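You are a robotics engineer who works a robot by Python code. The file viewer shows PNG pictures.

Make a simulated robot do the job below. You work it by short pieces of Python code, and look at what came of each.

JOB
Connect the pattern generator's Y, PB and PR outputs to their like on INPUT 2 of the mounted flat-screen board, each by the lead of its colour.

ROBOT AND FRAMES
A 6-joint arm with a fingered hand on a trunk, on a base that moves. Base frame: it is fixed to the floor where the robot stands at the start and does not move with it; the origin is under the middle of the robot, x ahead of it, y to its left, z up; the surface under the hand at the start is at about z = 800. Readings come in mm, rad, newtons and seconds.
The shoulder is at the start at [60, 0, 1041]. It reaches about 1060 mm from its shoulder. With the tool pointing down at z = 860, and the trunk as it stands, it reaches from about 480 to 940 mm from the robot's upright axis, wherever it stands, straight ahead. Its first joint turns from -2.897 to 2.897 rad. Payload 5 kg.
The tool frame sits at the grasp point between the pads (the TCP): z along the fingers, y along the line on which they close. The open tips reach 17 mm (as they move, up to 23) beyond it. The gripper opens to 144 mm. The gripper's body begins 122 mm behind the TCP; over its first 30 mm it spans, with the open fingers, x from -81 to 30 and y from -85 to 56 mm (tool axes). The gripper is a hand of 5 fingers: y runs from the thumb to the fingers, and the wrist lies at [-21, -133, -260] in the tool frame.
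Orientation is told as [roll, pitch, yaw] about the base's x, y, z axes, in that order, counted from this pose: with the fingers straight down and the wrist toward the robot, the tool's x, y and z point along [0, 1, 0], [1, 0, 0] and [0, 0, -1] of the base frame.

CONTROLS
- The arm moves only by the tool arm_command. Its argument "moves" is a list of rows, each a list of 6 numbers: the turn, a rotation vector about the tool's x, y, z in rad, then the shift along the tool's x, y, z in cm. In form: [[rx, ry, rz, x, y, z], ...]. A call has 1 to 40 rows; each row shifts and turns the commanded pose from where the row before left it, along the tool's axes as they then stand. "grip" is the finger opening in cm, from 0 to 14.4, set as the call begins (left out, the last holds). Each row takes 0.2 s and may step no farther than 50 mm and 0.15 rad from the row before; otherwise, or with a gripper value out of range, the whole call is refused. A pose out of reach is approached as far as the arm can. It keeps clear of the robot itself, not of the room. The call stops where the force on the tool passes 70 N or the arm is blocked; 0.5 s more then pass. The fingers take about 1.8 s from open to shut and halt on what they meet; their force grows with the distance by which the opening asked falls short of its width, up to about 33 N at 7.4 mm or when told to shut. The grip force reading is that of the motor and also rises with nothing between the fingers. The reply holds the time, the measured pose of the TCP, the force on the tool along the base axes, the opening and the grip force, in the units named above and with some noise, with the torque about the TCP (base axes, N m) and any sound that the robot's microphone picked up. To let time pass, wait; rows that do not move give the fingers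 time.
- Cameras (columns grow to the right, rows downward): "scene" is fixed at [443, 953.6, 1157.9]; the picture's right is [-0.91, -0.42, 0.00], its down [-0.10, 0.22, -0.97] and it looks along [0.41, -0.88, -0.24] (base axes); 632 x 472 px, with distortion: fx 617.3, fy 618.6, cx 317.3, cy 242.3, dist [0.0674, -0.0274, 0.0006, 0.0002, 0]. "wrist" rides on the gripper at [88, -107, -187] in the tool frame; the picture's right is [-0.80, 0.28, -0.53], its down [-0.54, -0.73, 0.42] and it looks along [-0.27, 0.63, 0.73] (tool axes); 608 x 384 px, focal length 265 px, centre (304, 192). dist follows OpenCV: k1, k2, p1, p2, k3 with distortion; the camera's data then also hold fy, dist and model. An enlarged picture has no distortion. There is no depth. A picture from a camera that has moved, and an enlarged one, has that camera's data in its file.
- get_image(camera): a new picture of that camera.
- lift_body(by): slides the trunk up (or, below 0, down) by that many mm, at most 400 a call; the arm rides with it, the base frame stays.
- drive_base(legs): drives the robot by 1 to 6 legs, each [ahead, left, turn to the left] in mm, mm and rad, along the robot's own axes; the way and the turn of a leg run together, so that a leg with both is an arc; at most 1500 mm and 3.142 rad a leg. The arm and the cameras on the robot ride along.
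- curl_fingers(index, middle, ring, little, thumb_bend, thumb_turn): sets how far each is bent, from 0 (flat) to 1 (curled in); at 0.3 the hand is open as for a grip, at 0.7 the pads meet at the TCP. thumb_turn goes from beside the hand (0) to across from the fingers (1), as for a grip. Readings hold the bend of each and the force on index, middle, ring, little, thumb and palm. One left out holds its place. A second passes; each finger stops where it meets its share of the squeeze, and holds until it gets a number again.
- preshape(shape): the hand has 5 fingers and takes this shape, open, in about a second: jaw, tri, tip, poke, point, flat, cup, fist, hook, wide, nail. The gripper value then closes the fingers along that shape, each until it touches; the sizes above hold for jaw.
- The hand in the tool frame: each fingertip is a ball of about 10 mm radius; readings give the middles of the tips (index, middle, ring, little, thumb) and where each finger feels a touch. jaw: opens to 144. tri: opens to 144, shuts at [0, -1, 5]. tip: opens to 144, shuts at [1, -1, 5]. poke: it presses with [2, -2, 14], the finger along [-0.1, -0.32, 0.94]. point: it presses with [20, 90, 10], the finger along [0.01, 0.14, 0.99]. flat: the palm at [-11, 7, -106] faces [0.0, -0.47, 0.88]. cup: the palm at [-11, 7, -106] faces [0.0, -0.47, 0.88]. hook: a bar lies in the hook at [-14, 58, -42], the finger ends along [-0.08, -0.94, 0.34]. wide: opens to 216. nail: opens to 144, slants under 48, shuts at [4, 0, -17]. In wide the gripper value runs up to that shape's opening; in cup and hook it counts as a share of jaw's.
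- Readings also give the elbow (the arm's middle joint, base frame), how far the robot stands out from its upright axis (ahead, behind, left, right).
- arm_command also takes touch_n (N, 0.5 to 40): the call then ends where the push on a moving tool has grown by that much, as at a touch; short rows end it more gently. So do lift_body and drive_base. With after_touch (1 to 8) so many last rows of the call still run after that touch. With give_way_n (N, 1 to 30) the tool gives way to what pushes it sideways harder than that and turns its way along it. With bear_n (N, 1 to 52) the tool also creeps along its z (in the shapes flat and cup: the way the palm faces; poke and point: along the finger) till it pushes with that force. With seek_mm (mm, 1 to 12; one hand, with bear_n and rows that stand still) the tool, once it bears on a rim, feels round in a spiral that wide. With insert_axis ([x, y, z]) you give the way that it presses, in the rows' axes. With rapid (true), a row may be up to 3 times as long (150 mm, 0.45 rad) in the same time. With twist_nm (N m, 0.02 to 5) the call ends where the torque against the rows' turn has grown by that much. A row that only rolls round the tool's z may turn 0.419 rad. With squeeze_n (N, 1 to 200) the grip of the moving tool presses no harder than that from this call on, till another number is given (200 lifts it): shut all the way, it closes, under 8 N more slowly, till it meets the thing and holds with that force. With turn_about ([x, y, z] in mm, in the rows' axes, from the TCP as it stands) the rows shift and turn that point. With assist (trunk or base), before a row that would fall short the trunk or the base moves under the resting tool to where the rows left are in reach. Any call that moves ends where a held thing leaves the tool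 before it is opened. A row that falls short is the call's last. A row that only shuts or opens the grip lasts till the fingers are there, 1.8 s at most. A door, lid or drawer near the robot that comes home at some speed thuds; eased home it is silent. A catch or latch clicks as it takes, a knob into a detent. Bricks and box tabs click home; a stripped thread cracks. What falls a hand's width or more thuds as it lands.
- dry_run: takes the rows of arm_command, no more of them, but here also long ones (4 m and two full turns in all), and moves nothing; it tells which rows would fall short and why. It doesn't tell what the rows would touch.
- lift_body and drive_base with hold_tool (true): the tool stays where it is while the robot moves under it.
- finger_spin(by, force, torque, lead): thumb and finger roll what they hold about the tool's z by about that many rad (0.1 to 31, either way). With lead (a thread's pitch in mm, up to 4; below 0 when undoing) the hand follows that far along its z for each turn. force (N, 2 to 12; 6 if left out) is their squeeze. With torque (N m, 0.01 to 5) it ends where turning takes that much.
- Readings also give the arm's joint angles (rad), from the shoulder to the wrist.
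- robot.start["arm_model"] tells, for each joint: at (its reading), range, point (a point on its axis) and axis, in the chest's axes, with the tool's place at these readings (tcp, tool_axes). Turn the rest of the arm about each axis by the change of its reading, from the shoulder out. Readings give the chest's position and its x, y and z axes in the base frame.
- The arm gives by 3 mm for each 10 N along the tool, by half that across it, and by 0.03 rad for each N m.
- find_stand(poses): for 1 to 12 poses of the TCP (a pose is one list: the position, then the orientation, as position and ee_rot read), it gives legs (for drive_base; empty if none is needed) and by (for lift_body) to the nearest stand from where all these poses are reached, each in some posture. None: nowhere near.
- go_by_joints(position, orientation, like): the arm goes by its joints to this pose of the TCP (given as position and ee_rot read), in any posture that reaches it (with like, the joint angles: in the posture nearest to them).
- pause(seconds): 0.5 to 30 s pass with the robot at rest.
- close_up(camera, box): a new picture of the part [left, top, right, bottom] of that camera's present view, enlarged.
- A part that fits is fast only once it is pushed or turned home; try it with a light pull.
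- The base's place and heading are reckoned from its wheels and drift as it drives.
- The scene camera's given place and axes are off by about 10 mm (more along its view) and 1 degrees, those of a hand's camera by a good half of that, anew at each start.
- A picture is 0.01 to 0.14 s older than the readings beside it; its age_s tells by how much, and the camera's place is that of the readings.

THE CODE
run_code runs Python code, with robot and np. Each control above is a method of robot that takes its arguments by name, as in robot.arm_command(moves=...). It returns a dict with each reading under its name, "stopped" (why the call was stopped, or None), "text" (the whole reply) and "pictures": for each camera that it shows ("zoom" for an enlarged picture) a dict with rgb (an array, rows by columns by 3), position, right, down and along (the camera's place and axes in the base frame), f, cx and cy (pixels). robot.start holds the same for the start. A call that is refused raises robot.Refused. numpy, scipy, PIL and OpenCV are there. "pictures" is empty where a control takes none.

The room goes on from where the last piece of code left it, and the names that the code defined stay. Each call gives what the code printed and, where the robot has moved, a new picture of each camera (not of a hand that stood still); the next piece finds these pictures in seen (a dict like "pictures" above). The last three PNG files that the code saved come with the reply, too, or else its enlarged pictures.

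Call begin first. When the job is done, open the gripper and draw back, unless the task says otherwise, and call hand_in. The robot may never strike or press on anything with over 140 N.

Request:
begin()

```text
The code runs in /workdir/runs/start0.
time_s: 0.0
position: [537.5, -35.2, 1089.7]
ee_rot: [0.0, 0.0, 0.0]
wrist_force: [-0.1, 0.2, -0.5]
torque: [-0.02, 0.01, 0.04]
finger_gap: 143.9
grip_force: 0.2
shape: jaw
bend: [0.3, 0.3, 0.3, 0.3, 0.3, 0.97]
finger forces: [0.0, 0.0, 0.0, 0.0, 0.0, 0.0]
fingertips: [[9.0, 80.9, 5.2], [-15.9, 81.4, 6.8], [-38.9, 83.0, -0.3], [-60.4, 80.0, -26.1], [-0.1, -82.5, 2.6]]
joint angles: [0.164, -0.284, 0.0, 2.049, -0.08, 0.864, -0.466]
elbow: [-3.6, 10.9, 1390.9]
trunk travel left (down, up): [-450.0, 140.0]
robot x, y, heading: [1.0, 0.8, -0.001]
stands out: [645.0, 319.0, 319.0, 319.0]
chest position: [0.8, 0.0, 1041.2]
chest axes: [[1.0, 0.0, -0.0004], [0.0, 1.0, -0.0003], [0.0004, 0.0003, 1.0]]
at 0 s; pictures: scene, wrist
```

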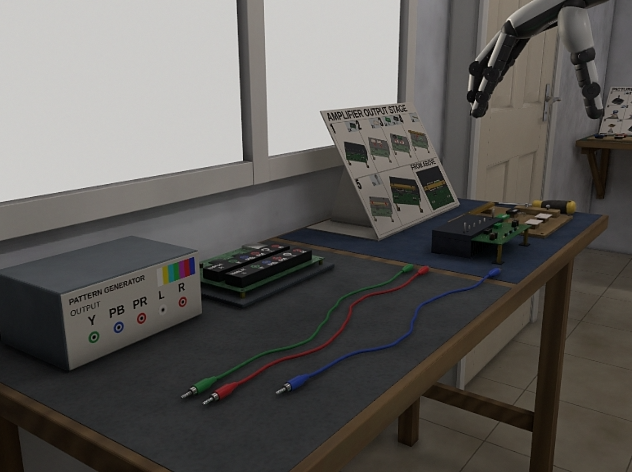

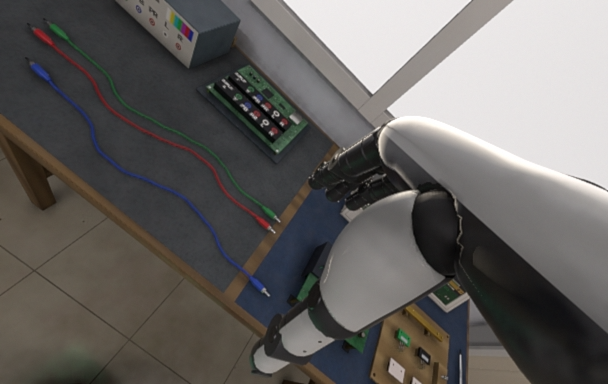

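```python
import json
s=robot.start
print(s.keys())
for k,v in s['pictures'].items():
    print(k,{a:b for a,b in v.items() if a!='rgb'})
print(s['arm_model'])
r=robot.close_up(camera='scene',box=[0,220,220,385])
r=robot.close_up(camera='scene',box=[190,220,345,320])
r=robot.close_up(camera='wrist',box=[190,55,320,165])
print(r.keys(), r['pictures'].keys())
```

```text
dict_keys(['stopped', 'text', 'time_s', 'position', 'ee_rot', 'wrist_force', 'torque', 'finger_gap', 'grip_force', 'shape', 'bend', 'finger forces', 'fingertips', 'joint angles', 'elbow', 'trunk travel left (down, up)', 'robot x, y, heading', 'stands out', 'chest position', 'chest axes', 'pictures', 'arm_model'])
scene {'position': array([ 443. ,  953.6, 1157.9]), 'right': array([-0.9068, -0.4215,  0.    ]), 'down': array([-0.1011,  0.2175, -0.9708]), 'along': array([ 0.4092, -0.8804, -0.2399]), 'f': 617.3, 'cx': 317.3, 'cy': 242.3, 'fy': 618.6, 'dist': array([ 0.0674, -0.0274,  0.0006,  0.0002,  0.    ]), 'model': 'radial', 'age_s': 0.092}
wrist {'position': array([ 429.8,   52.8, 1277.1]), 'right': array([ 0.2849, -0.7967,  0.533 ]), 'down': array([-0.7254, -0.5427, -0.4233]), 'along': array([ 0.6266, -0.266 , -0.7326]), 'f': 264.7, 'cx': 304.0, 'cy': 192.0, 'age_s': 0.104}
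{'at': [0.16371, -0.28466, 0.0, 2.04971, -0.08116, 0.86464, -0.46548], 'range': [[-2.86234, 2.86234], [-1.46608, 2.05949], [0.0, 0.0], [0.03491, 2.56563], [-2.86234, 2.86234], [-2.86234, 2.86234], [-3.00197, 3.00197]], 'point': [[59.7, -0.3, -171.4], [59.6, -0.3, 0.3], [30.1, 4.5, 102.1], [-1.5, 9.6, 350.7], [133.1, -12.6, 363.8], [403.1, -57.2, 310.1], [445.3, -57.2, 254.2]], 'axis': [[0.0004, 0.0003, -1.0], [0.163, 0.9866, 0.0004], [0.0, 0.0, 0.0], [0.163, 0.9866, 0.0004], [0.9681, -0.1599, -0.1927], [0.6116, 0.7738, -0.1649], [0.6021, 0.0003, -0.7984]], 'slides': [False, False, False, False, False, False, False], 'tcp': [536.6, -35.8, 49.9], 'tool_axes': [[0.0001, 1.0, 0.0004], [1.0, -0.0001, 0.0004], [0.0004, 0.0004, -1.0]]}
dict_keys(['stopped', 'text', '3.49 times; it has an f, cx and cy of its own', 'pictures']) dict_keys(['zoom'])
at 0 s; pictures: 002_zoom.png, 003_zoom.png, 004_zoom.png
```

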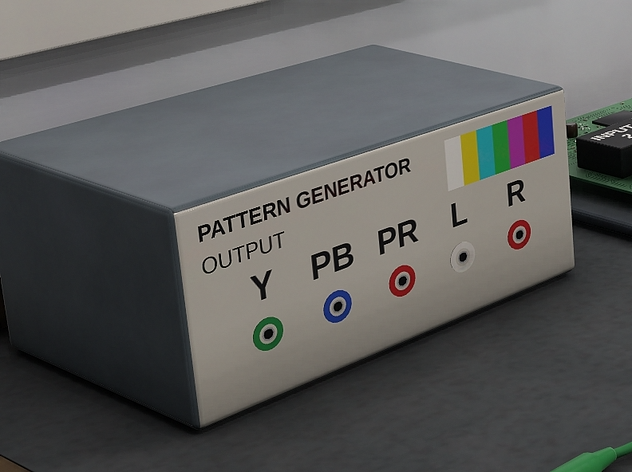

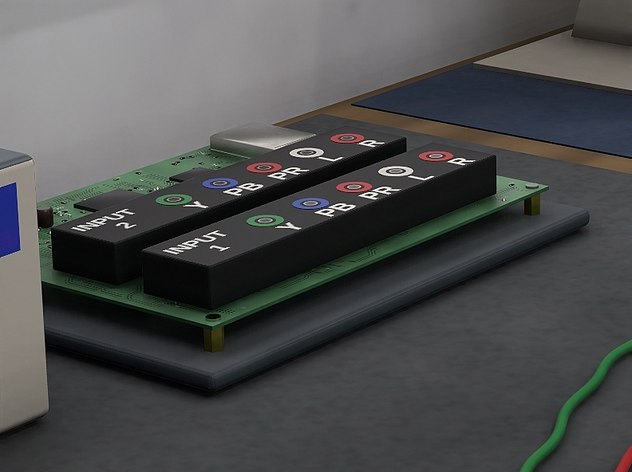

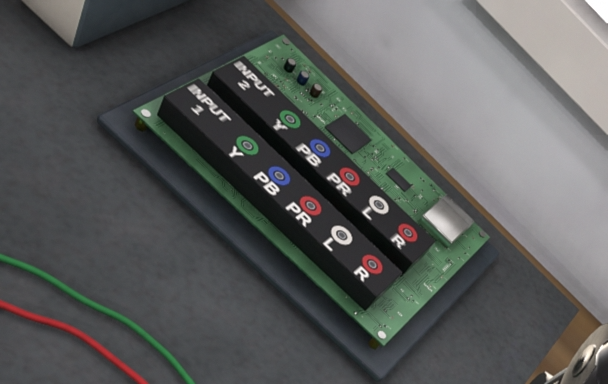

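```python
r=robot.close_up(camera='scene',box=[170,340,320,430])
r=robot.close_up(camera='scene',box=[390,235,510,305])
r=robot.close_up(camera='wrist',box=[10,10,120,90])
print(r['text'])
print({a:b for a,b in r['pictures']['zoom'].items() if a!='rgb'})
```

```text
4.80 times; it has an f, cx and cy of its own
{'position': array([ 429.8,   52.8, 1277.1]), 'right': array([ 0.2849, -0.7967,  0.533 ]), 'down': array([-0.7254, -0.5427, -0.4233]), 'along': array([ 0.6266, -0.266 , -0.7326]), 'f': 1270.4, 'cx': 1451.2, 'cy': 873.6, 'age_s': 0.104}
at 0 s; pictures: 005_zoom.png, 006_zoom.png, 007_zoom.png
```

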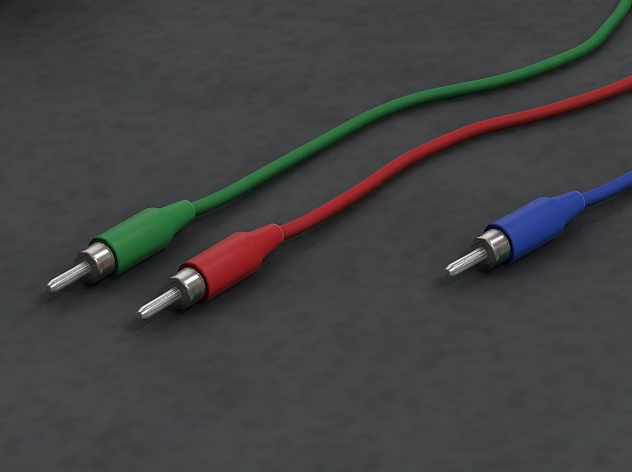

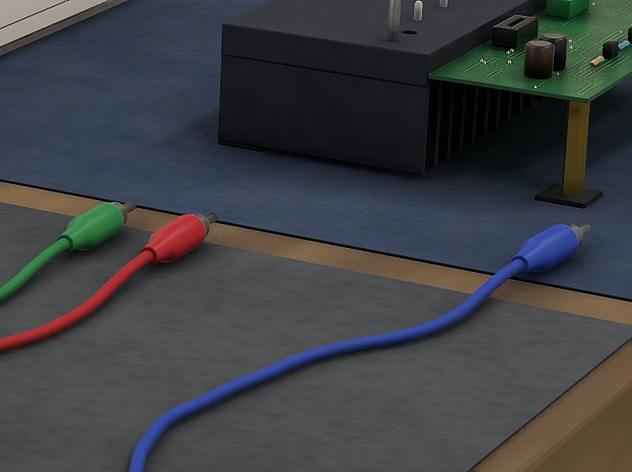

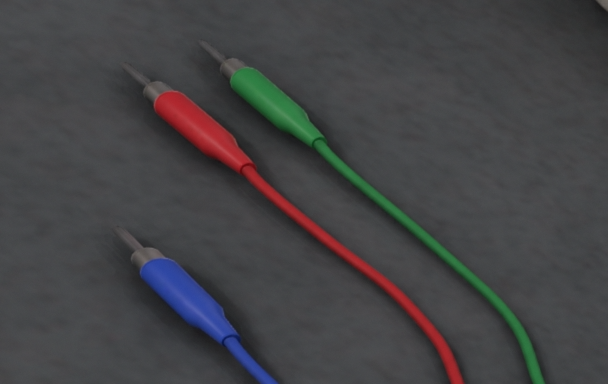

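```python
import cv2
from PIL import Image
from scipy.spatial.transform import Rotation as Rot
np.set_printoptions(precision=2,suppress=True,linewidth=160)
def cam(p): return {a:b for a,b in p.items() if a!='rgb'}
def ray(p,u,v):
    if 'dist' in p and p.get('dist') is not None:
        K=np.array([[p['f'],0,p['cx']],[0,p.get('fy',p['f']),p['cy']],[0,0,1.]])
        x,y=cv2.undistortPoints(np.array([[[u,v]]],float),K,np.array(p['dist'],float))[0,0]
    else:
        x=(u-p['cx'])/p['f']; y=(v-p['cy'])/p.get('fy',p['f'])
    d=np.array(p['along'])+x*np.array(p['right'])+y*np.array(p['down'])
    return np.array(p['position'],float),d/np.linalg.norm(d)
def onz(p,u,v,z):
    o,d=ray(p,u,v); return o+d*(z-o[2])/d[2]
def tri(rays):
    A=np.zeros((3,3));b=np.zeros(3)
    for o,d in rays:
        M=np.eye(3)-np.outer(d,d);A+=M;b+=M@o
    X=np.linalg.solve(A,b)
    return X,[float(np.linalg.norm(np.cross(X-o,d))) for o,d in rays]
def proj(p,X):
    d=np.array(X,float)-p['position']
    x=d@p['right']/(d@p['along']);y=d@p['down']/(d@p['along'])
    if 'dist' in p and p.get('dist') is not None:
        k1,k2,p1,p2,k3=p['dist'];r2=x*x+y*y;g=1+k1*r2+k2*r2*r2+k3*r2**3
        x,y=x*g+2*p1*x*y+p2*(r2+2*x*x),y*g+p1*(r2+2*y*y)+2*p2*x*y
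    return np.array([p['cx']+p['f']*x,p['cy']+p.get('fy',p['f'])*y])
S0=robot.start['pictures']['scene'];W0=robot.start['pictures']['wrist']
pts={'gtipA':((181,398),(52,19)),'gbackA':((216,379),(76.5,39.5)),'rtipA':((202.5,405),(36,23.5)),'rbackA':((237,385),(61.5,45)),'btipA':((276,394),(34.5,58)),'bbackA':((308,377),(58,81)),
'gtipB':((415.5,263.8),(281,222)),'rtipB':((431,267.5),(275,234)),'btipB':((502,269),(270,296)),
'in2Y':((232.6,262.2),(273,89)),'in2PB':((243.5,258.5),(281.7,97.4)),'in2PR':((254.4,255),(290,105.7)),'in2R':((275.3,248.4),(306.7,121.8)),
'genY':((93.7,337),(137,6)),'genPR':((141,318.5),(156,24)),'genR':((181.5,302),(178,45.5))}
for k,(a,b) in pts.items():
    print(k,*tri([ray(S0,*a),ray(W0,*b)]), onz(S0,*a,806),onz(W0,*b,806))
```

```text
gtipA [830.63 456.56 825.35] [9.06710782946126, 9.067107829461605] [868.08 418.41 806.  ] [835.42 467.08 806.  ]
gbackA [820.44 405.43 827.35] [8.30529218620452, 8.305292186204362] [858.36 360.68 806.  ] [827.68 416.71 806.  ]
rtipA [801.49 458.34 824.93] [8.661196128895348, 8.661196128895336] [835.46 421.77 806.  ] [805.59 469.08 806.  ]
rbackA [790.93 407.11 827.05] [8.193522137560835, 8.19352213756065] [825.82 363.55 806.  ] [797.02 418.5  806.  ]
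btipA [739.88 406.26 826.28] [9.252697349748631, 9.252697349748816] [771.33 363.83 806.  ] [742.28 416.85 806.  ]
bbackA [724.78 356.91 828.15] [8.766696065494283, 8.766696065494143] [756.11 307.78 806.  ] [728.5  367.63 806.  ]
gtipB [717.52 -82.08 848.79] [15.784242335709108, 15.784242335709097] [ 779.66 -255.3   806.  ] [725.85 -94.35 806.  ]
rtipB [688.82 -81.06 846.4 ] [15.742726617638306, 15.742726617638095] [ 743.45 -241.96  806.  ] [693.46 -92.58 806.  ]
btipB [ 576.06 -113.03  853.33] [12.0821224721903, 12.082122472190173] [ 612.   -292.04  806.  ] [ 578.33 -130.74  806.  ]
in2Y [1009.45   78.57  864.26] [3.6524858177756783, 3.652485817775848] [1131.3  -105.24  806.  ] [1084.16   81.56  806.  ]
in2PB [1004.84   49.94  864.08] [3.9111463432969873, 3.9111463432970117] [1125.95 -139.9   806.  ] [1078.16   49.09  806.  ]
in2PR [998.96  21.87 864.17] [4.094063097080886, 4.0940630970809115] [1119.5  -174.68  806.  ] [1071.29   17.3   806.  ]
in2R [987.11 -34.73 864.83] [3.7756006236310453, 3.775600623631211] [1105.82 -244.83  806.  ] [1059.48  -46.95  806.  ]
genY [991.29 411.8  844.81] [16.159898570211062, 16.159898570210967] [1096.98  320.56  806.  ] [1013.97  430.2   806.  ]
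genPR [967.55 353.57 854.03] [14.517706709693371, 14.517706709693627] [1084.84  233.35  806.  ] [1003.38  376.71  806.  ]
genR [949.   291.14 859.13] [15.079912637780886, 15.079912637780986] [1074.8   143.44  806.  ] [988.87 311.89 806.  ]
at 0 s; pictures: none, as the robot has not moved
```

```python
R0=np.array([[0,1,0],[1,0,0],[0,0,-1.]]).T
def e2R(e): return Rot.from_euler('xyz',e).as_matrix()@R0
def R2e(R): return Rot.from_matrix(R@R0.T).as_euler('xyz')
last=robot.start
def upd(r):
    global last
    if 'position' in r: last=r
    return r
def pose(r=None):
    r=r or last
    return np.array(r['position'],float),e2R(r['ee_rot'])
def brief(r=None):
    r=r or last
    print('t',r['time_s'],'stop',r['stopped'],'pos',r['position'],'rot',r['ee_rot'],'F',r['wrist_force'],'T',r['torque'],'gap',r['finger_gap'],'gf',r['grip_force'],'ff',r['finger forces'])
def tile(imgs,name,cols=2):
    h=max(i.shape[0] for i in imgs);w=max(i.shape[1] for i in imgs)
    rows=(len(imgs)+cols-1)//cols
    T=np.zeros((h*rows,w*cols,3),np.uint8)
    for k,i in enumerate(imgs):
        T[(k//cols)*h:(k//cols)*h+i.shape[0],(k%cols)*w:(k%cols)*w+i.shape[1]]=i
    Image.fromarray(T).save(name)
def zoom(c,box): return robot.close_up(camera=c,box=[int(round(b)) for b in box])['pictures']['zoom']
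def img(c): return robot.get_image(camera=c)['pictures'][c]
ims=[]
for sh in ['tri','tip','nail']:
    upd(robot.preshape(shape=sh))
    for g in [3.0,1.3]:
        r=upd(robot.arm_command(moves=[[0]*6],grip=g))
        print(sh,g,r['finger_gap'],r['fingertips'],r['bend'])
    ims+= [zoom('scene',[440,0,632,144])['rgb'],img('wrist')['rgb']]
tile(ims,'a.png')
print(r['text'])
```

```text
tri 3.0 30.5 [[11.7, 23.8, 5.7], [-12.9, 25.4, 5.4], [-35.9, -9.8, -78.3], [-52.1, -10.3, -87.6], [-0.2, -25.5, 3.7]] [0.62, 0.62, 0.95, 0.96, 0.61, 1.0]
tri 1.3 12.9 [[11.9, 13.5, 5.8], [-13.4, 14.1, 4.6], [-35.1, -9.8, -80.0], [-52.3, -11.1, -89.3], [0.3, -13.8, 2.9]] [0.68, 0.68, 0.96, 0.97, 0.66, 1.0]
tip 3.0 26.8 [[-0.1, 23.9, 6.2], [-12.0, -5.2, -66.1], [-35.2, -9.8, -78.1], [-52.0, -12.1, -87.2], [0.2, -26.4, 4.4]] [0.62, 0.93, 0.95, 0.96, 0.63, 1.0]
tip 1.3 13.0 [[1.1, 16.6, 6.7], [-11.7, -4.8, -66.3], [-34.9, -9.5, -79.2], [-52.6, -12.9, -88.6], [0.9, -17.1, 4.5]] [0.66, 0.93, 0.95, 0.96, 0.66, 1.0]
nail 3.0 29.8 [[3.2, 24.5, -16.1], [-12.4, -4.7, -67.0], [-34.9, -9.5, -79.2], [-52.1, -11.4, -87.2], [3.5, -27.0, -18.2]] [0.72, 0.93, 0.95, 0.96, 0.48, 1.0]
nail 1.3 11.9 [[3.4, 16.3, -15.7], [-12.4, -4.7, -67.0], [-34.9, -9.5, -79.2], [-52.1, -11.7, -88.2], [3.0, -16.7, -17.9]] [0.73, 0.93, 0.95, 0.96, 0.52, 1.0]
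time_s: 14.6
position: [537.7, -35.0, 1089.5]
ee_rot: [0.0, 0.0, 0.0]
wrist_force: [-0.5, 0.1, 1.1]
mean force: [0.04, 0.04, 0.15]
torque: [0.03, 0.02, 0.0]
finger_gap: 11.9
grip_force: 0.0
shape: nail
bend: [0.73, 0.93, 0.95, 0.96, 0.52, 1.0]
finger forces: [0.0, 0.0, 0.0, 0.0, 0.0, 0.0]
fingertips: [[3.4, 16.3, -15.7], [-12.4, -4.7, -67.0], [-34.9, -9.5, -79.2], [-52.1, -11.7, -88.2], [3.0, -16.7, -17.9]]
joint angles: [0.162, -0.283, 0.0, 2.049, -0.082, 0.864, -0.464]
elbow: [2.9, 11.5, 1393.6]
joints allow a turn about the tool's z of: [2.618, -1.92]
trunk travel left (down, up): [-450.0, 140.0]
robot x, y, heading: [1.0, 0.8, -0.001]
stands out: [615.0, 319.0, 319.0, 319.0]
chest position: [0.8, 0.0, 1041.2]
chest axes: [[1.0, 0.0, -0.0004], [0.0, 1.0, -0.0003], [0.0004, 0.0003, 1.0]]
at 15 s; pictures: scene, wrist, a.png
```

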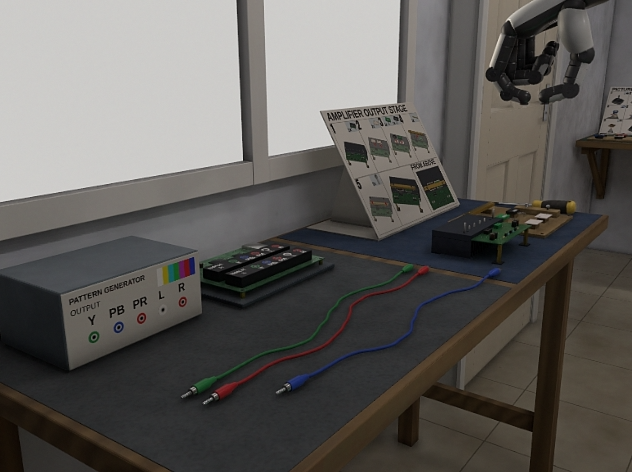

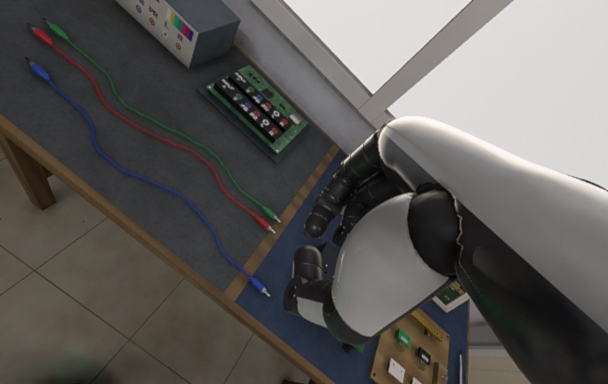

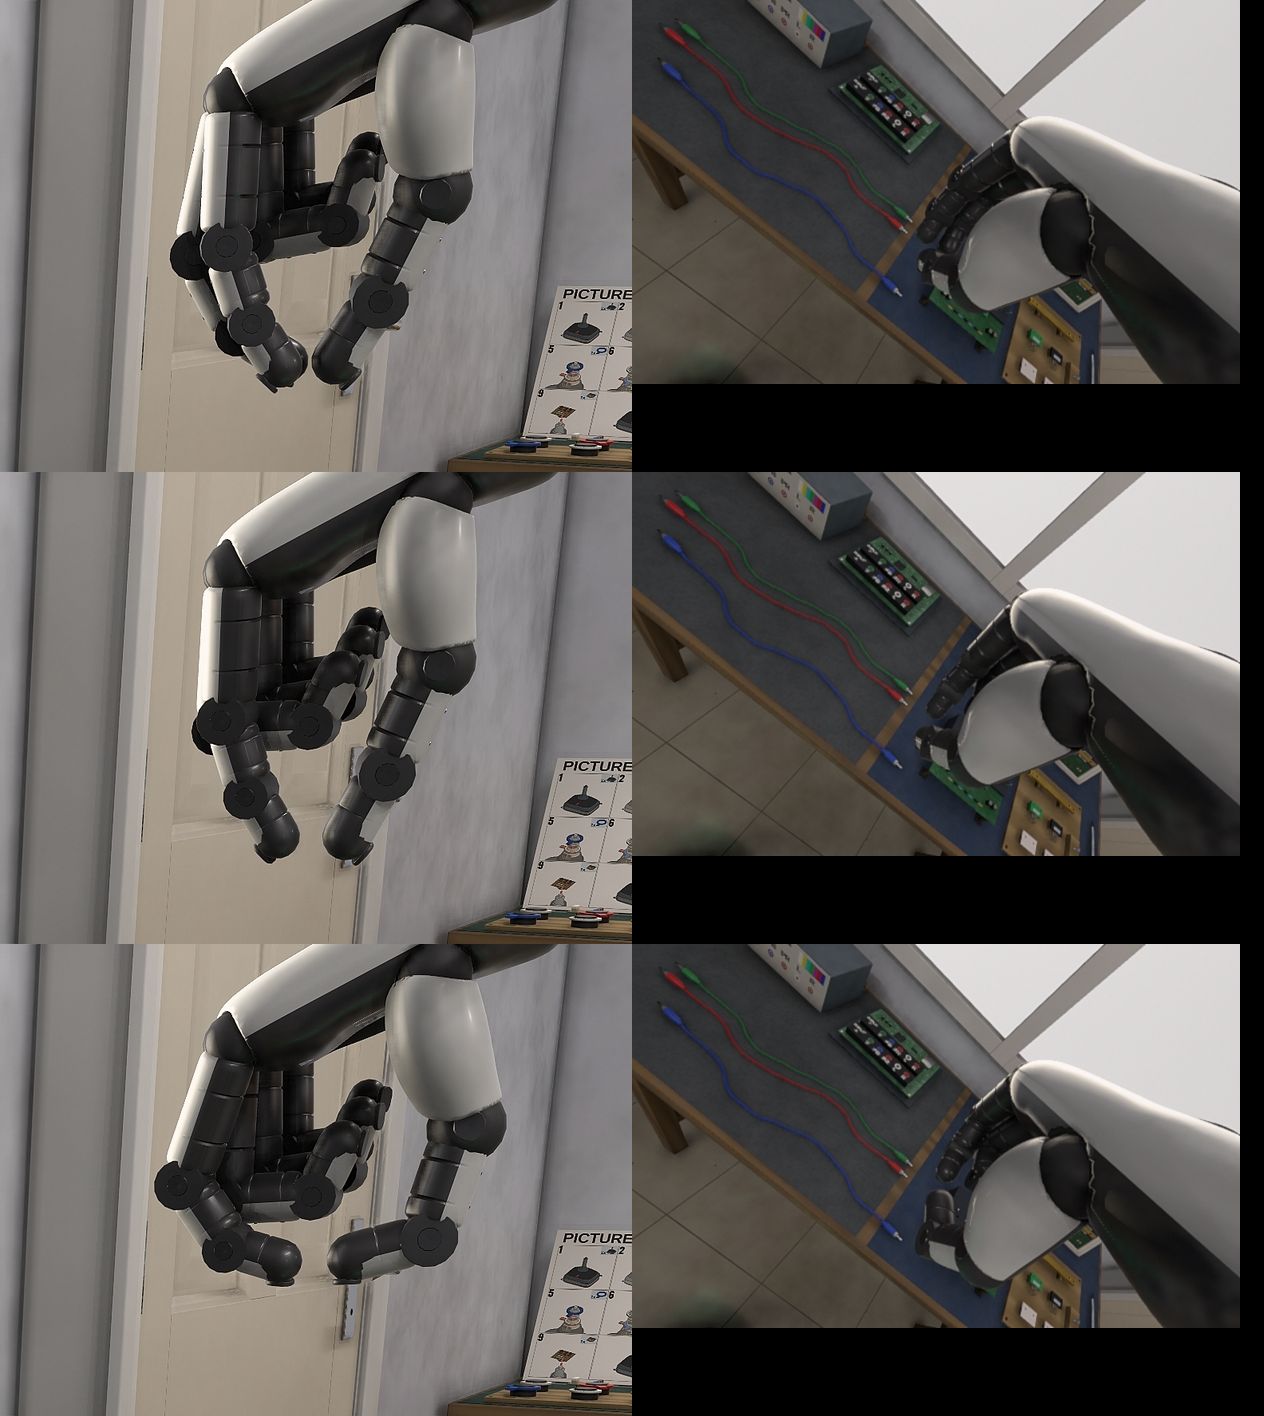

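```python
for uv in [(0,125),(120,215),(230,305),(330,378)]: print('edge',onz(W0,*uv,800))
print('leg',onz(W0,45,208,0))
def Rplug(head,a,roll=0):
    # plug horizontal with heading; tool tilted by a (plug dir = cos a x + sin a z); roll about plug dir
    d=np.array([np.cos(head),np.sin(head),0]);up=np.array([0,0,1.])
    x=np.cos(a)*d+np.sin(a)*up; z=np.sin(a)*d-np.cos(a)*up; y=np.cross(z,x)
    return Rot.from_rotvec(d*roll).as_matrix()@np.array([x,y,z]).T
def Rvert(head,a):
    # plug pointing down; tool z leans toward heading
    h=np.array([np.cos(head),np.sin(head),0]);d=np.array([0,0,-1.])
    x=np.cos(a)*d-np.sin(a)*h; z=np.sin(a)*d+np.cos(a)*h; y=np.cross(z,x)
    return np.array([x,y,z]).T
D=np.radians
def fs(lst):
    r=robot.find_stand(poses=[list(map(float,p))+list(map(float,R2e(R))) for p,R in lst]); return r['text']
for a in [0,30]:
    print('a',a)
    print('pickA',fs([([830,430,815],Rplug(D(79),D(a)))]))
    print('pickB',fs([([725,-70,815],Rplug(D(-100),D(a)))]))
    print('gen',fs([([980,420,845],Rplug(D(-12),D(a)))]))
    for h in [-190,-145,-100,-55,-12,35,80]:
        print('board',h,fs([([1030,50,880],Rvert(D(h),D(a)))]))
```

```text
edge [616.   355.94 800.  ]
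edge [582.79 153.53 800.  ]
edge [536.37 -70.68 800.  ]
edge [ 500.49 -301.28  800.  ]
leg [733.17 532.56   0.  ]
a 0
pickA legs: [[150.0, 75.0, 0.0]]
by: 0.0
pickB legs: [[225.0, 0.0, 0.0]]
by: 0.0
gen legs: [[375.0, 300.0, 0.0]]
by: 0.0
board -190 legs: None
by: None
board -145 legs: [[525.0, 150.0, 0.0]]
by: -200.0
board -100 legs: [[300.0, 225.0, 0.0]]
by: 0.0
board -55 legs: [[150.0, 0.0, 0.0]]
by: 0.0
board -12 legs: [[75.0, 0.0, 0.0]]
by: -100.0
board 35 legs: [[300.0, 0.0, 0.0]]
by: 0.0
board 80 legs: [[450.0, -150.0, 0.0]]
by: -200.0
a 30
pickA legs: [[75.0, 75.0, 0.0]]
by: 0.0
pickB legs: [[225.0, 0.0, 0.0]]
by: 0.0
gen legs: [[300.0, 225.0, 0.0]]
by: 0.0
board -190 legs: [[600.0, 150.0, 0.0]]
by: 100.0
board -145 legs: [[525.0, 75.0, 0.0]]
by: 100.0
board -100 legs: [[300.0, 75.0, 0.0]]
by: 0.0
board -55 legs: [[150.0, 0.0, 0.0]]
by: 0.0
board -12 legs: [[150.0, 0.0, 0.0]]
by: 0.0
board 35 legs: [[300.0, 0.0, 0.0]]
by: 0.0
board 80 legs: [[525.0, 0.0, 0.0]]
by: 100.0
at 15 s; pictures: scene, wrist
```

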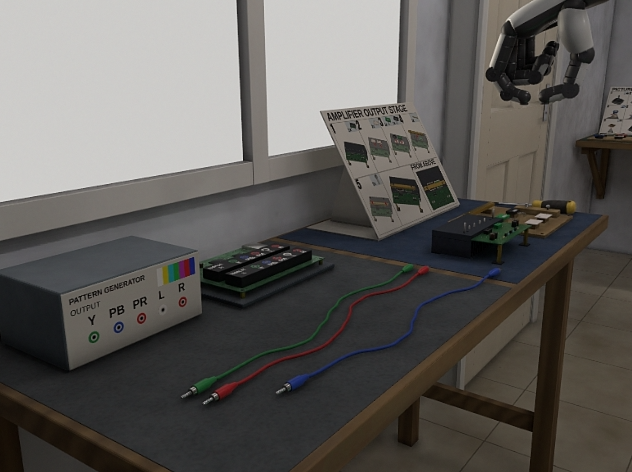

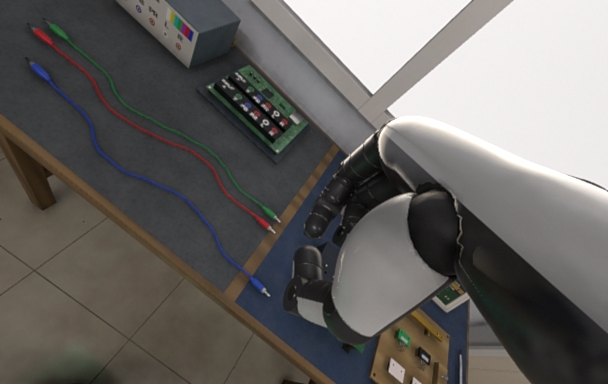

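```python
AM=robot.start['arm_model']
q0=np.array(AM['at']);AX=np.array(AM['axis']);PT=np.array(AM['point']);RNG=np.array(AM['range'])
T0p=np.array(AM['tcp']);T0R=np.array(AM['tool_axes']).T
def fk(q):
    R=np.eye(3);t=np.zeros(3);pts=[]
    for i in range(7):
        pts.append(R@PT[i]+t)
        if i==2: continue
        Ri=Rot.from_rotvec(AX[i]/np.linalg.norm(AX[i])*(q[i]-q0[i])).as_matrix()
        t=t+R@(PT[i]-Ri@PT[i]);R=R@Ri
    return R@T0p+t,R@T0R,pts
from scipy.optimize import least_squares
def chest(r=None):
    r=r or last
    return np.array(r['chest position']),np.array(r['chest axes']).T
def ik(p,R,qi,ch=None):
    cp,cR=ch or chest()
    pl=cR.T@(np.array(p)-cp);Rl=cR.T@R
    idx=[0,1,3,4,5,6]
    def f(x):
        q=np.zeros(7);q[idx]=x
        a,b,_=fk(q)
        return np.r_[a-pl,200*Rot.from_matrix(b@Rl.T).as_rotvec()]
    s=least_squares(f,np.array(qi)[idx],method='lm')
    q=np.zeros(7);q[idx]=s.x
    return q,float(np.linalg.norm(s.fun))
def rows_to(p,R,p0=None,Rs=None,step=40,astep=0.12,nmin=1):
    if p0 is None: p0,Rs=pose()
    p=np.array(p,float)
    rv=Rot.from_matrix(Rs.T@R).as_rotvec()
    n=int(max(nmin,np.ceil(np.linalg.norm(p-p0)/step),np.ceil(np.linalg.norm(rv)/astep)))
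    rows=[];Rc=Rs.copy()
    for i in range(n):
        rows.append(list(map(float,np.r_[rv/n,Rc.T@(p-p0)/n/10])))
        Rc=Rc@Rot.from_rotvec(rv/n).as_matrix()
    return rows
r=upd(robot.preshape(shape='tip'))
r=upd(robot.drive_base(legs=[[215,150,0]]))
print(r['text'])
```

```text
time_s: 17.7
position: [756.6, 113.6, 1090.3]
ee_rot: [-0.001, 0.002, -0.004]
wrist_force: [-1.1, 0.4, 1.0]
torque: [-0.01, 0.0, 0.04]
finger_gap: 137.8
grip_force: 0.1
shape: tip
bend: [0.3, 0.93, 0.95, 0.96, 0.34, 0.97]
finger forces: [0.0, 0.0, 0.0, 0.0, 0.1, 0.1]
fingertips: [[0.7, 81.2, 3.7], [-12.4, -4.7, -67.0], [-34.9, -9.5, -79.2], [-52.1, -11.7, -88.2], [0.5, -82.5, 2.5]]
joint angles: [0.164, -0.284, 0.0, 2.049, -0.084, 0.866, -0.464]
elbow: [218.1, 161.9, 1392.2]
trunk travel left (down, up): [-450.0, 140.0]
robot x, y, heading: [217.9, 155.2, -0.0]
stands out: [631.0, 319.0, 319.0, 319.0]
chest position: [219.7, 152.1, 1040.0]
chest axes: [[1.0, -0.0038, -0.0001], [0.0038, 1.0, -0.0001], [0.0001, 0.0001, 1.0]]
at 18 s; pictures: scene, wrist
```

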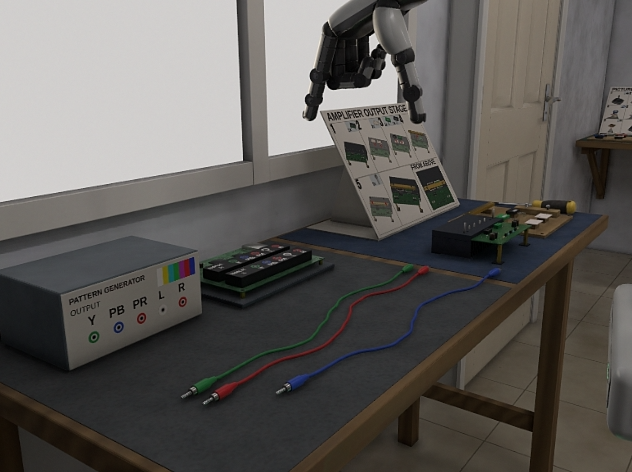

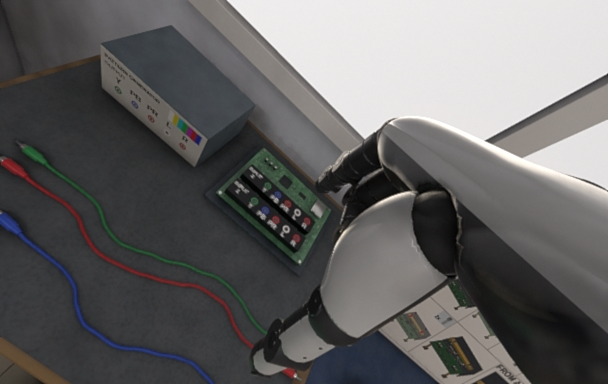

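```python
w=img('wrist');p,R=pose()
C_t=R.T@(w['position']-p);C_R=R.T@np.array([w['right'],w['down'],w['along']]).T
print(C_t,C_R.round(4))
print(last['ee_rot'],last['position'])
qn=np.array(last['joint angles']);a,b,_=fk(qn);cp,cR=chest();print(cp+cR@a,R2e(cR@b))
for yy in [100,150,200,300]:
    o,d=ray(S0,608,380);print(o+d*(yy-o[1])/d[1])
def fakecam(p,R):
    Rc=R@C_R
    return dict(position=p+R@C_t,right=Rc[:,0],down=Rc[:,1],along=Rc[:,2],f=264.7,cx=304,cy=192)
tg={'b':[1020,30,845],'g':[990,360,845],'A':[790,420,810],'B':[700,-70,810]}
views=[([850,100,1000],Rplug(D(80),0)),
([900,-20,980],Rplug(D(70),D(20))),
([850,250,980],Rplug(D(60),D(20))),
([850,300,980],Rplug(D(20),D(30))),
([880,330,960],Rplug(D(-12),D(35),D(20))),
([860,120,980],Rplug(D(-12),D(30),D(10))),
([920,30,980],Rplug(D(10),D(10),D(-10))),
([760,0,960],Rplug(D(-40),D(10),D(20))),
([760,330,950],Rplug(D(100),D(0))),
]
q=qn
for p,R in views:
    q,e=ik(p,R,q);fc=fakecam(np.array(p),R)
    print(q,round(e,2),{k:proj(fc,v).round() for k,v in tg.items()})
```

```text
[  87.58 -108.62 -185.97] [[-0.8  -0.54 -0.27]
 [ 0.28 -0.72  0.63]
 [-0.54  0.42  0.73]]
[-0.001, 0.002, -0.004] [756.6, 113.6, 1090.3]
[ 756.03  113.71 1089.7 ] [-0.    0.   -0.01]
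[415.53 100.   782.29]
[417.14 150.   804.29]
[418.75 200.   826.29]
[421.97 300.   870.3 ]
[ 0.11  0.03  0.    1.97 -0.23  0.58 -0.03] 0.0 {'b': array([304., 195.]), 'g': array([ 76., 106.]), 'A': array([-164.,  250.]), 'B': array([319., 438.])}
[ 0.46  0.26  0.    1.79  0.53  0.65 -0.66] 0.0 {'b': array([247., 209.]), 'g': array([-49., 208.]), 'A': array([-307.,  450.]), 'B': array([326., 520.])}
[-0.18 -0.01  0.    2.12 -0.62  0.43  1.12] 0.0 {'b': array([379., 181.]), 'g': array([187., 205.]), 'A': array([124., 389.]), 'B': array([512., 369.])}
[-0.53  0.12  0.    2.03 -1.29  1.05  2.26] 0.0 {'b': array([312., 138.]), 'g': array([185., 269.]), 'A': array([272., 442.]), 'B': array([476., 198.])}
[-0.54  0.32  0.    1.77 -1.05  1.24  2.64] 0.0 {'b': array([242.,  84.]), 'g': array([228., 285.]), 'A': array([388., 347.]), 'B': array([422.,  48.])}
[-0.2   0.14  0.    1.95 -1.1   1.16  2.31] 0.0 {'b': array([201., 209.]), 'g': array([128., 555.]), 'A': array([355., 667.]), 'B': array([403., 182.])}
[-0.08  0.37  0.    1.68 -1.3   1.24  1.65] 0.0 {'b': array([186., 257.]), 'g': array([-696., 1346.]), 'A': array([-403., 3122.]), 'B': array([397., 336.])}
[ 0.17  0.11  0.    1.92 -0.76  1.38  1.94] 0.0 {'b': array([ 22., 357.]), 'g': array([108., 795.]), 'A': array([342., 639.]), 'B': array([303., 195.])}
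[-0.37 -0.08  0.    2.22 -0.42  0.45  0.32] 0.0 {'b': array([442., 258.]), 'g': array([315., 151.]), 'A': array([203., 215.]), 'B': array([451., 500.])}
at 20 s; pictures: none, as the robot has not moved
```

```python
def mv(p,R=None,step=40,astep=0.12,nmin=1,pre=0,post=0,**kw):
    if R is None: R=pose()[1]
    rows=[[0.]*6]*pre+rows_to(p,R,step=step,astep=astep,nmin=nmin)+[[0.]*6]*post
    while rows:
        r=upd(robot.arm_command(moves=rows[:40],**kw));rows=rows[40:]
        if r['stopped']: print('STOPPED',r['stopped']);break
    return r
def wait(s=0.5): return upd(robot.pause(seconds=s))
def zoomat(c,P,X,half):
    u,v=proj(P,X);H,W=(384,608) if c=='wrist' else (472,632)
    hw=half;hh=half*H/W
    u=np.clip(u,hw,W-hw);v=np.clip(v,hh,H-hh)
    return zoom(c,[u-hw,v-hh,u+hw,v+hh])
CAL=[]
def grab(keys=('b','g')):
    wait(0.6);w=img('wrist');e={'full':w,'r':last}
    for k in keys:
        u,v=proj(w,tg[k]);dist=np.linalg.norm(w['position']-tg[k])
        if 0<u<608 and 0<v<384 and (np.array(tg[k])-w['position'])@w['along']>0:
            e[k]=zoomat('wrist',w,tg[k],max(52,264.7*120/dist))
    CAL.append(e);return e
upd(robot.arm_command(moves=[[0]*6],grip=3.0))
grab()
for p,R in views[:4]:
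    r=mv(p,R);brief()
    if r['stopped']:break
    grab()
tile([e['full']['rgb'] for e in CAL],'a.png')
tile([e[k]['rgb'] for e in CAL for k in 'bg' if k in e],'b.png',cols=3)
```

```text
t 26.7 stop None pos [848.4, 97.5, 999.9] rot [-0.005, 0.004, -0.175] F [-0.4, 0.5, 0.4] T [-0.01, 0.02, 0.04] gap 28.5 gf 0.1 ff [0.0, 0.0, 0.0, 0.1, 0.1, 0.0]
t 28.6 stop None pos [901.8, -21.1, 980.2] rot [0.36, 0.001, -0.348] F [0.0, 0.8, 0.1] T [-0.04, 0.02, -0.04] gap 28.5 gf 0.1 ff [0.1, 0.1, 0.1, 0.0, 0.0, 0.1]
t 31.0 stop None pos [850.6, 253.3, 978.1] rot [0.336, -0.005, -0.526] F [0.7, -0.5, -0.1] T [0.01, 0.0, 0.03] gap 28.5 gf 0.0 ff [0.0, 0.0, 0.0, 0.0, 0.0, 0.0]
t 33.4 stop None pos [847.3, 301.5, 980.7] rot [0.535, -0.001, -1.228] F [0.3, -1.1, -0.2] T [0.02, 0.02, 0.02] gap 28.5 gf 0.1 ff [0.0, 0.1, 0.1, 0.0, 0.0, 0.1]
at 34 s; pictures: scene, wrist, a.png, b.png
```

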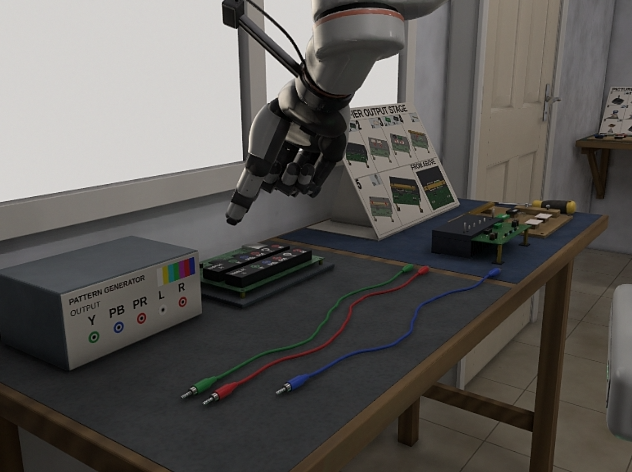

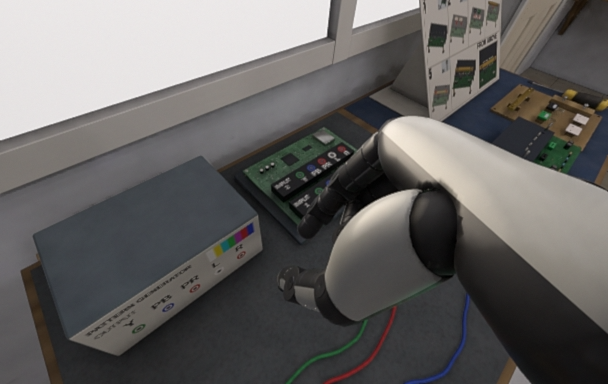

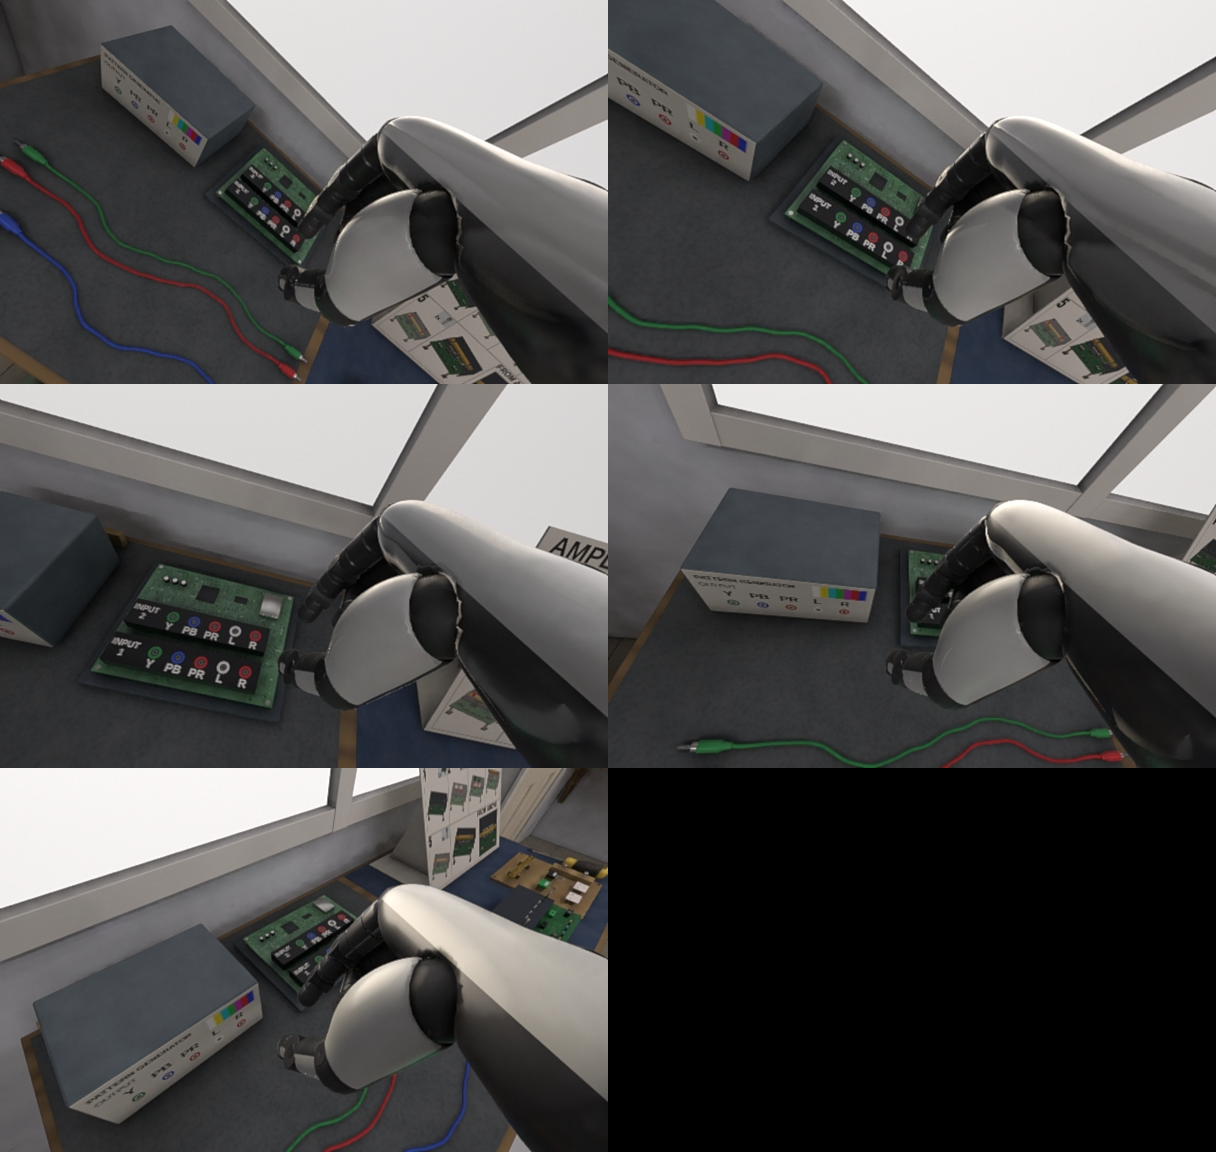

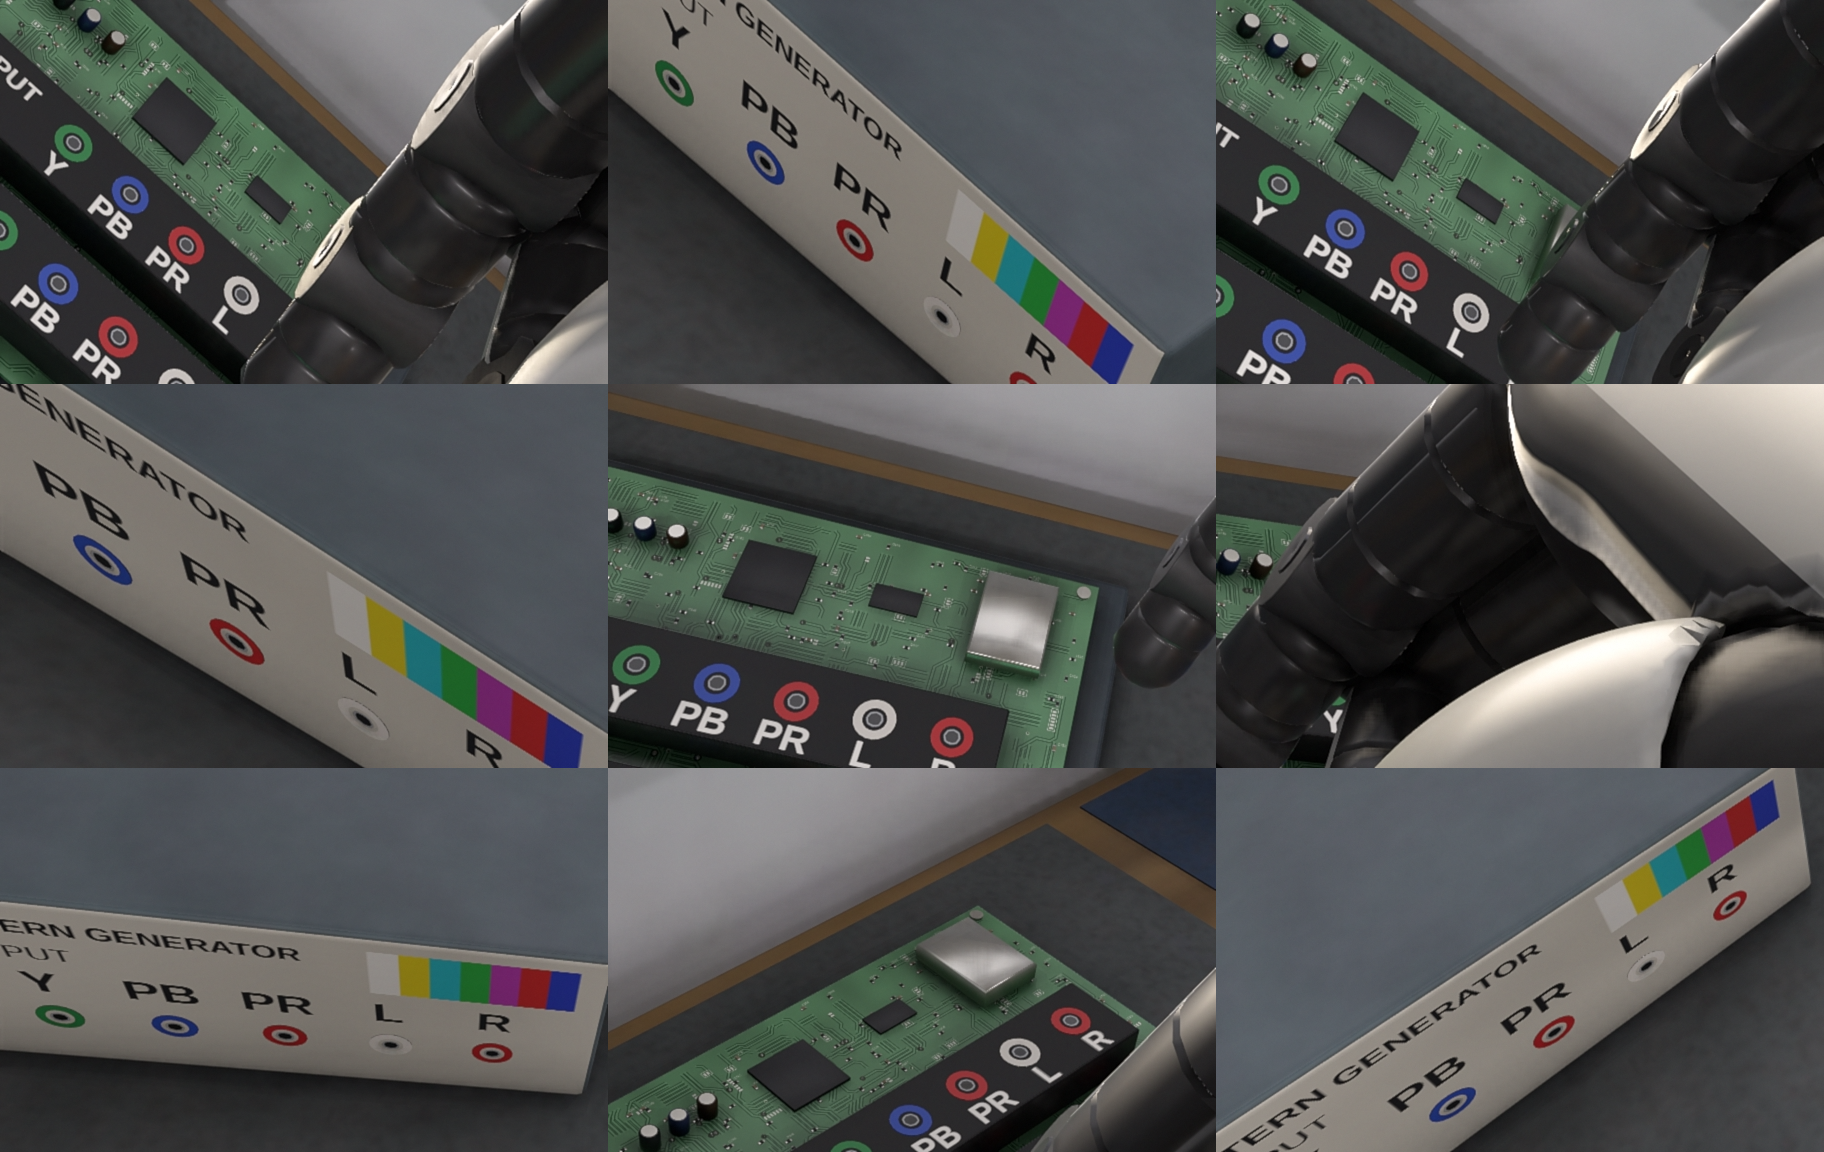

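```python
def ringfit(P,uv,col,rad=45):
    im=P['rgb'].astype(float);H,W=im.shape[:2]
    r_,g_,b_=im[...,0],im[...,1],im[...,2];s=im.sum(2)+30
    sc={'g':(g_-np.maximum(r_,b_)),'b':(b_-np.maximum(r_,g_)),'r':(r_-np.maximum(g_,b_))}[col]/s
    sc=cv2.GaussianBlur(sc,(0,0),0.8)
    u,v=uv
    if not(0<u<W and 0<v<H): return None
    yy,xx=np.mgrid[:H,:W];near=(xx-u)**2+(yy-v)**2<(rad*0.55)**2
    top=np.percentile(sc[near],95)
    if top<0.06: return None
    m=(sc>top*0.5).astype(np.uint8)
    cs,_=cv2.findContours(m,cv2.RETR_LIST,cv2.CHAIN_APPROX_NONE)
    best=None
    for c in cs:
        if len(c)<25: continue
        x,y,w_,h_=cv2.boundingRect(c)
        if x<=0 or y<=0 or x+w_>=W or y+h_>=H: continue
        (cx,cy),(a,b),an=cv2.fitEllipse(c)
        if np.hypot(cx-u,cy-v)>rad*0.6 or max(a,b)>2.2*rad: continue
        ar=cv2.contourArea(c)
        if abs(ar/(np.pi*a*b/4)-1)>0.03: continue
        pts=c[:,0].astype(float)-[cx,cy];t=np.radians(an)
        e=np.hypot((pts@[np.cos(t),np.sin(t)])/(a/2),(pts@[-np.sin(t),np.cos(t)])/(b/2))
        if np.std(e)>0.05: continue
        if best is None or ar>best[0]: best=(ar,cx,cy,a,b)
    return None if best is None else (best[1]+0.5,best[2]+0.5,best[3],best[4])
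COL={'2Y':'g','2PB':'b','2PR':'r','2R':'r','1Y':'g','1PB':'b','1PR':'r','1R':'r','gY':'g','gPB':'b','gPR':'r','gR':'r'}
man={(0,'b'):{'2Y':(73,143),'2PB':(130,194),'2PR':(186,245),'1PB':(58,284),'1PR':(118,337)},
(0,'g'):{'gY':(66,83),'gPB':(157,162),'gPR':(246,241)},
(1,'b'):{'2Y':(63,185),'2PB':(129,229),'2PR':(193,271),'1PB':(68,341)},
(1,'g'):{'gPB':(102,176),'gPR':(237,257)},
(2,'b'):{'2Y':(28,280),'2PB':(108,299),'2PR':(188,317),'2R':(343,353)},
(3,'g'):{'gY':(60,248),'gPB':(175,258),'gPR':(285,268),'gR':(492,285)},
(4,'b'):{'2PB':(302,352),'2PR':(358,317),'2R':(462,253)},
(4,'g'):{'gPB':(236,337),'gPR':(338,264),'gR':(514,138)}}
OBS=[]
for (i,k),d in man.items():
    for n,uv in d.items():
        f=ringfit(CAL[i][k],uv,COL[n]);print(i,n,uv,None if f is None else np.array(f))
        if f: OBS.append((i,cam(CAL[i][k]),n,f[:2]))
J={}
for n in COL:
    rs=[ray(P,*uv) for i,P,m,uv in OBS if m==n]
    if len(rs)>1:
        J[n],e=tri(rs);print(n,J[n],np.array(e))
for e in CAL:
    p,R=pose(e['r']);w=e['full'];print(p,R.T@(w['position']-p))
```

```text
0 2Y (73, 143) [ 73.51 143.39  33.42  41.41]
0 2PB (130, 194) [130.23 194.76  33.61  41.77]
0 2PR (186, 245) [186.32 245.47  32.99  41.06]
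0 1PB (58, 284) [ 58.18 283.96  38.02  44.36]
0 1PR (118, 337) [118.21 337.11  37.01  43.58]
0 gY (66, 83) [66.38 83.39 21.13 53.06]
0 gPB (157, 162) [157.57 162.81  21.22  50.92]
0 gPR (246, 241) [246.83 240.52  21.46  48.98]
1 2Y (63, 185) [ 63.08 184.98  36.64  43.57]
1 2PB (129, 229) [129.31 229.04  36.53  43.14]
1 2PR (193, 271) [193.25 271.6   35.05  42.25]
1 1PB (68, 341) [ 68.07 341.31  42.45  46.72]
1 gPB (102, 176) [102.59 176.01  20.85  71.4 ]
1 gPR (237, 257) [236.91 257.78  20.66  65.67]
2 2Y (28, 280) [ 28.26 280.88  37.96  48.46]
2 2PB (108, 299) [108.87 299.36  39.33  47.74]
2 2PR (188, 317) [188.28 317.58  39.52  45.65]
2 2R (343, 353) [343.91 353.38  40.37  43.07]
3 gY (60, 248) [ 60.12 248.52  18.05  49.18]
3 gPB (175, 258) [174.95 258.16  17.94  45.86]
3 gPR (285, 268) [285.09 267.59  17.87  43.49]
3 gR (492, 285) [492.13 285.03  17.36  39.86]
4 2PB (302, 352) [302.71 352.34  31.43  43.37]
4 2PR (358, 317) [358.86 317.59  29.58  42.02]
4 2R (462, 253) [462.82 253.05  26.93  40.13]
4 gPB (236, 337) [236.57 336.69  18.55  51.98]
4 gPR (338, 264) [337.89 264.    17.77  46.89]
4 gR (514, 138) [514.14 137.48  16.05  39.45]
2Y [979.12 120.28 840.85] [1.13 1.14 1.4 ]
2PB [975.41  92.85 837.6 ] [1.96 0.65 1.39 1.17]
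2PR [969.88  65.31 837.68] [1.98 0.63 1.3  1.19]
2R [958.41  10.53 836.53] [0.17 0.17]
1PB [927.19 102.11 837.86] [0.88 0.88]
gY [983.45 437.55 828.92] [1.3 1.3]
gPB [977.25 403.1  827.65] [1.82 0.9  1.   1.33]
gPR [970.21 367.32 827.82] [1.8  0.9  1.03 1.31]
gR [957.23 295.39 823.77] [0.17 0.17]
[ 756.1  115.4 1090.5] [  85.97 -107.74 -185.9 ]
[848.5  97.5 999.9] [  87.35 -105.62 -187.52]
[901.9 -21.2 980.4] [  85.47 -108.12 -186.37]
[850.8 252.9 977.9] [  87.2  -107.74 -186.74]
[847.2 301.4 980.5] [  88.51 -106.84 -187.73]
at 34 s; pictures: none, as the robot has not moved
```

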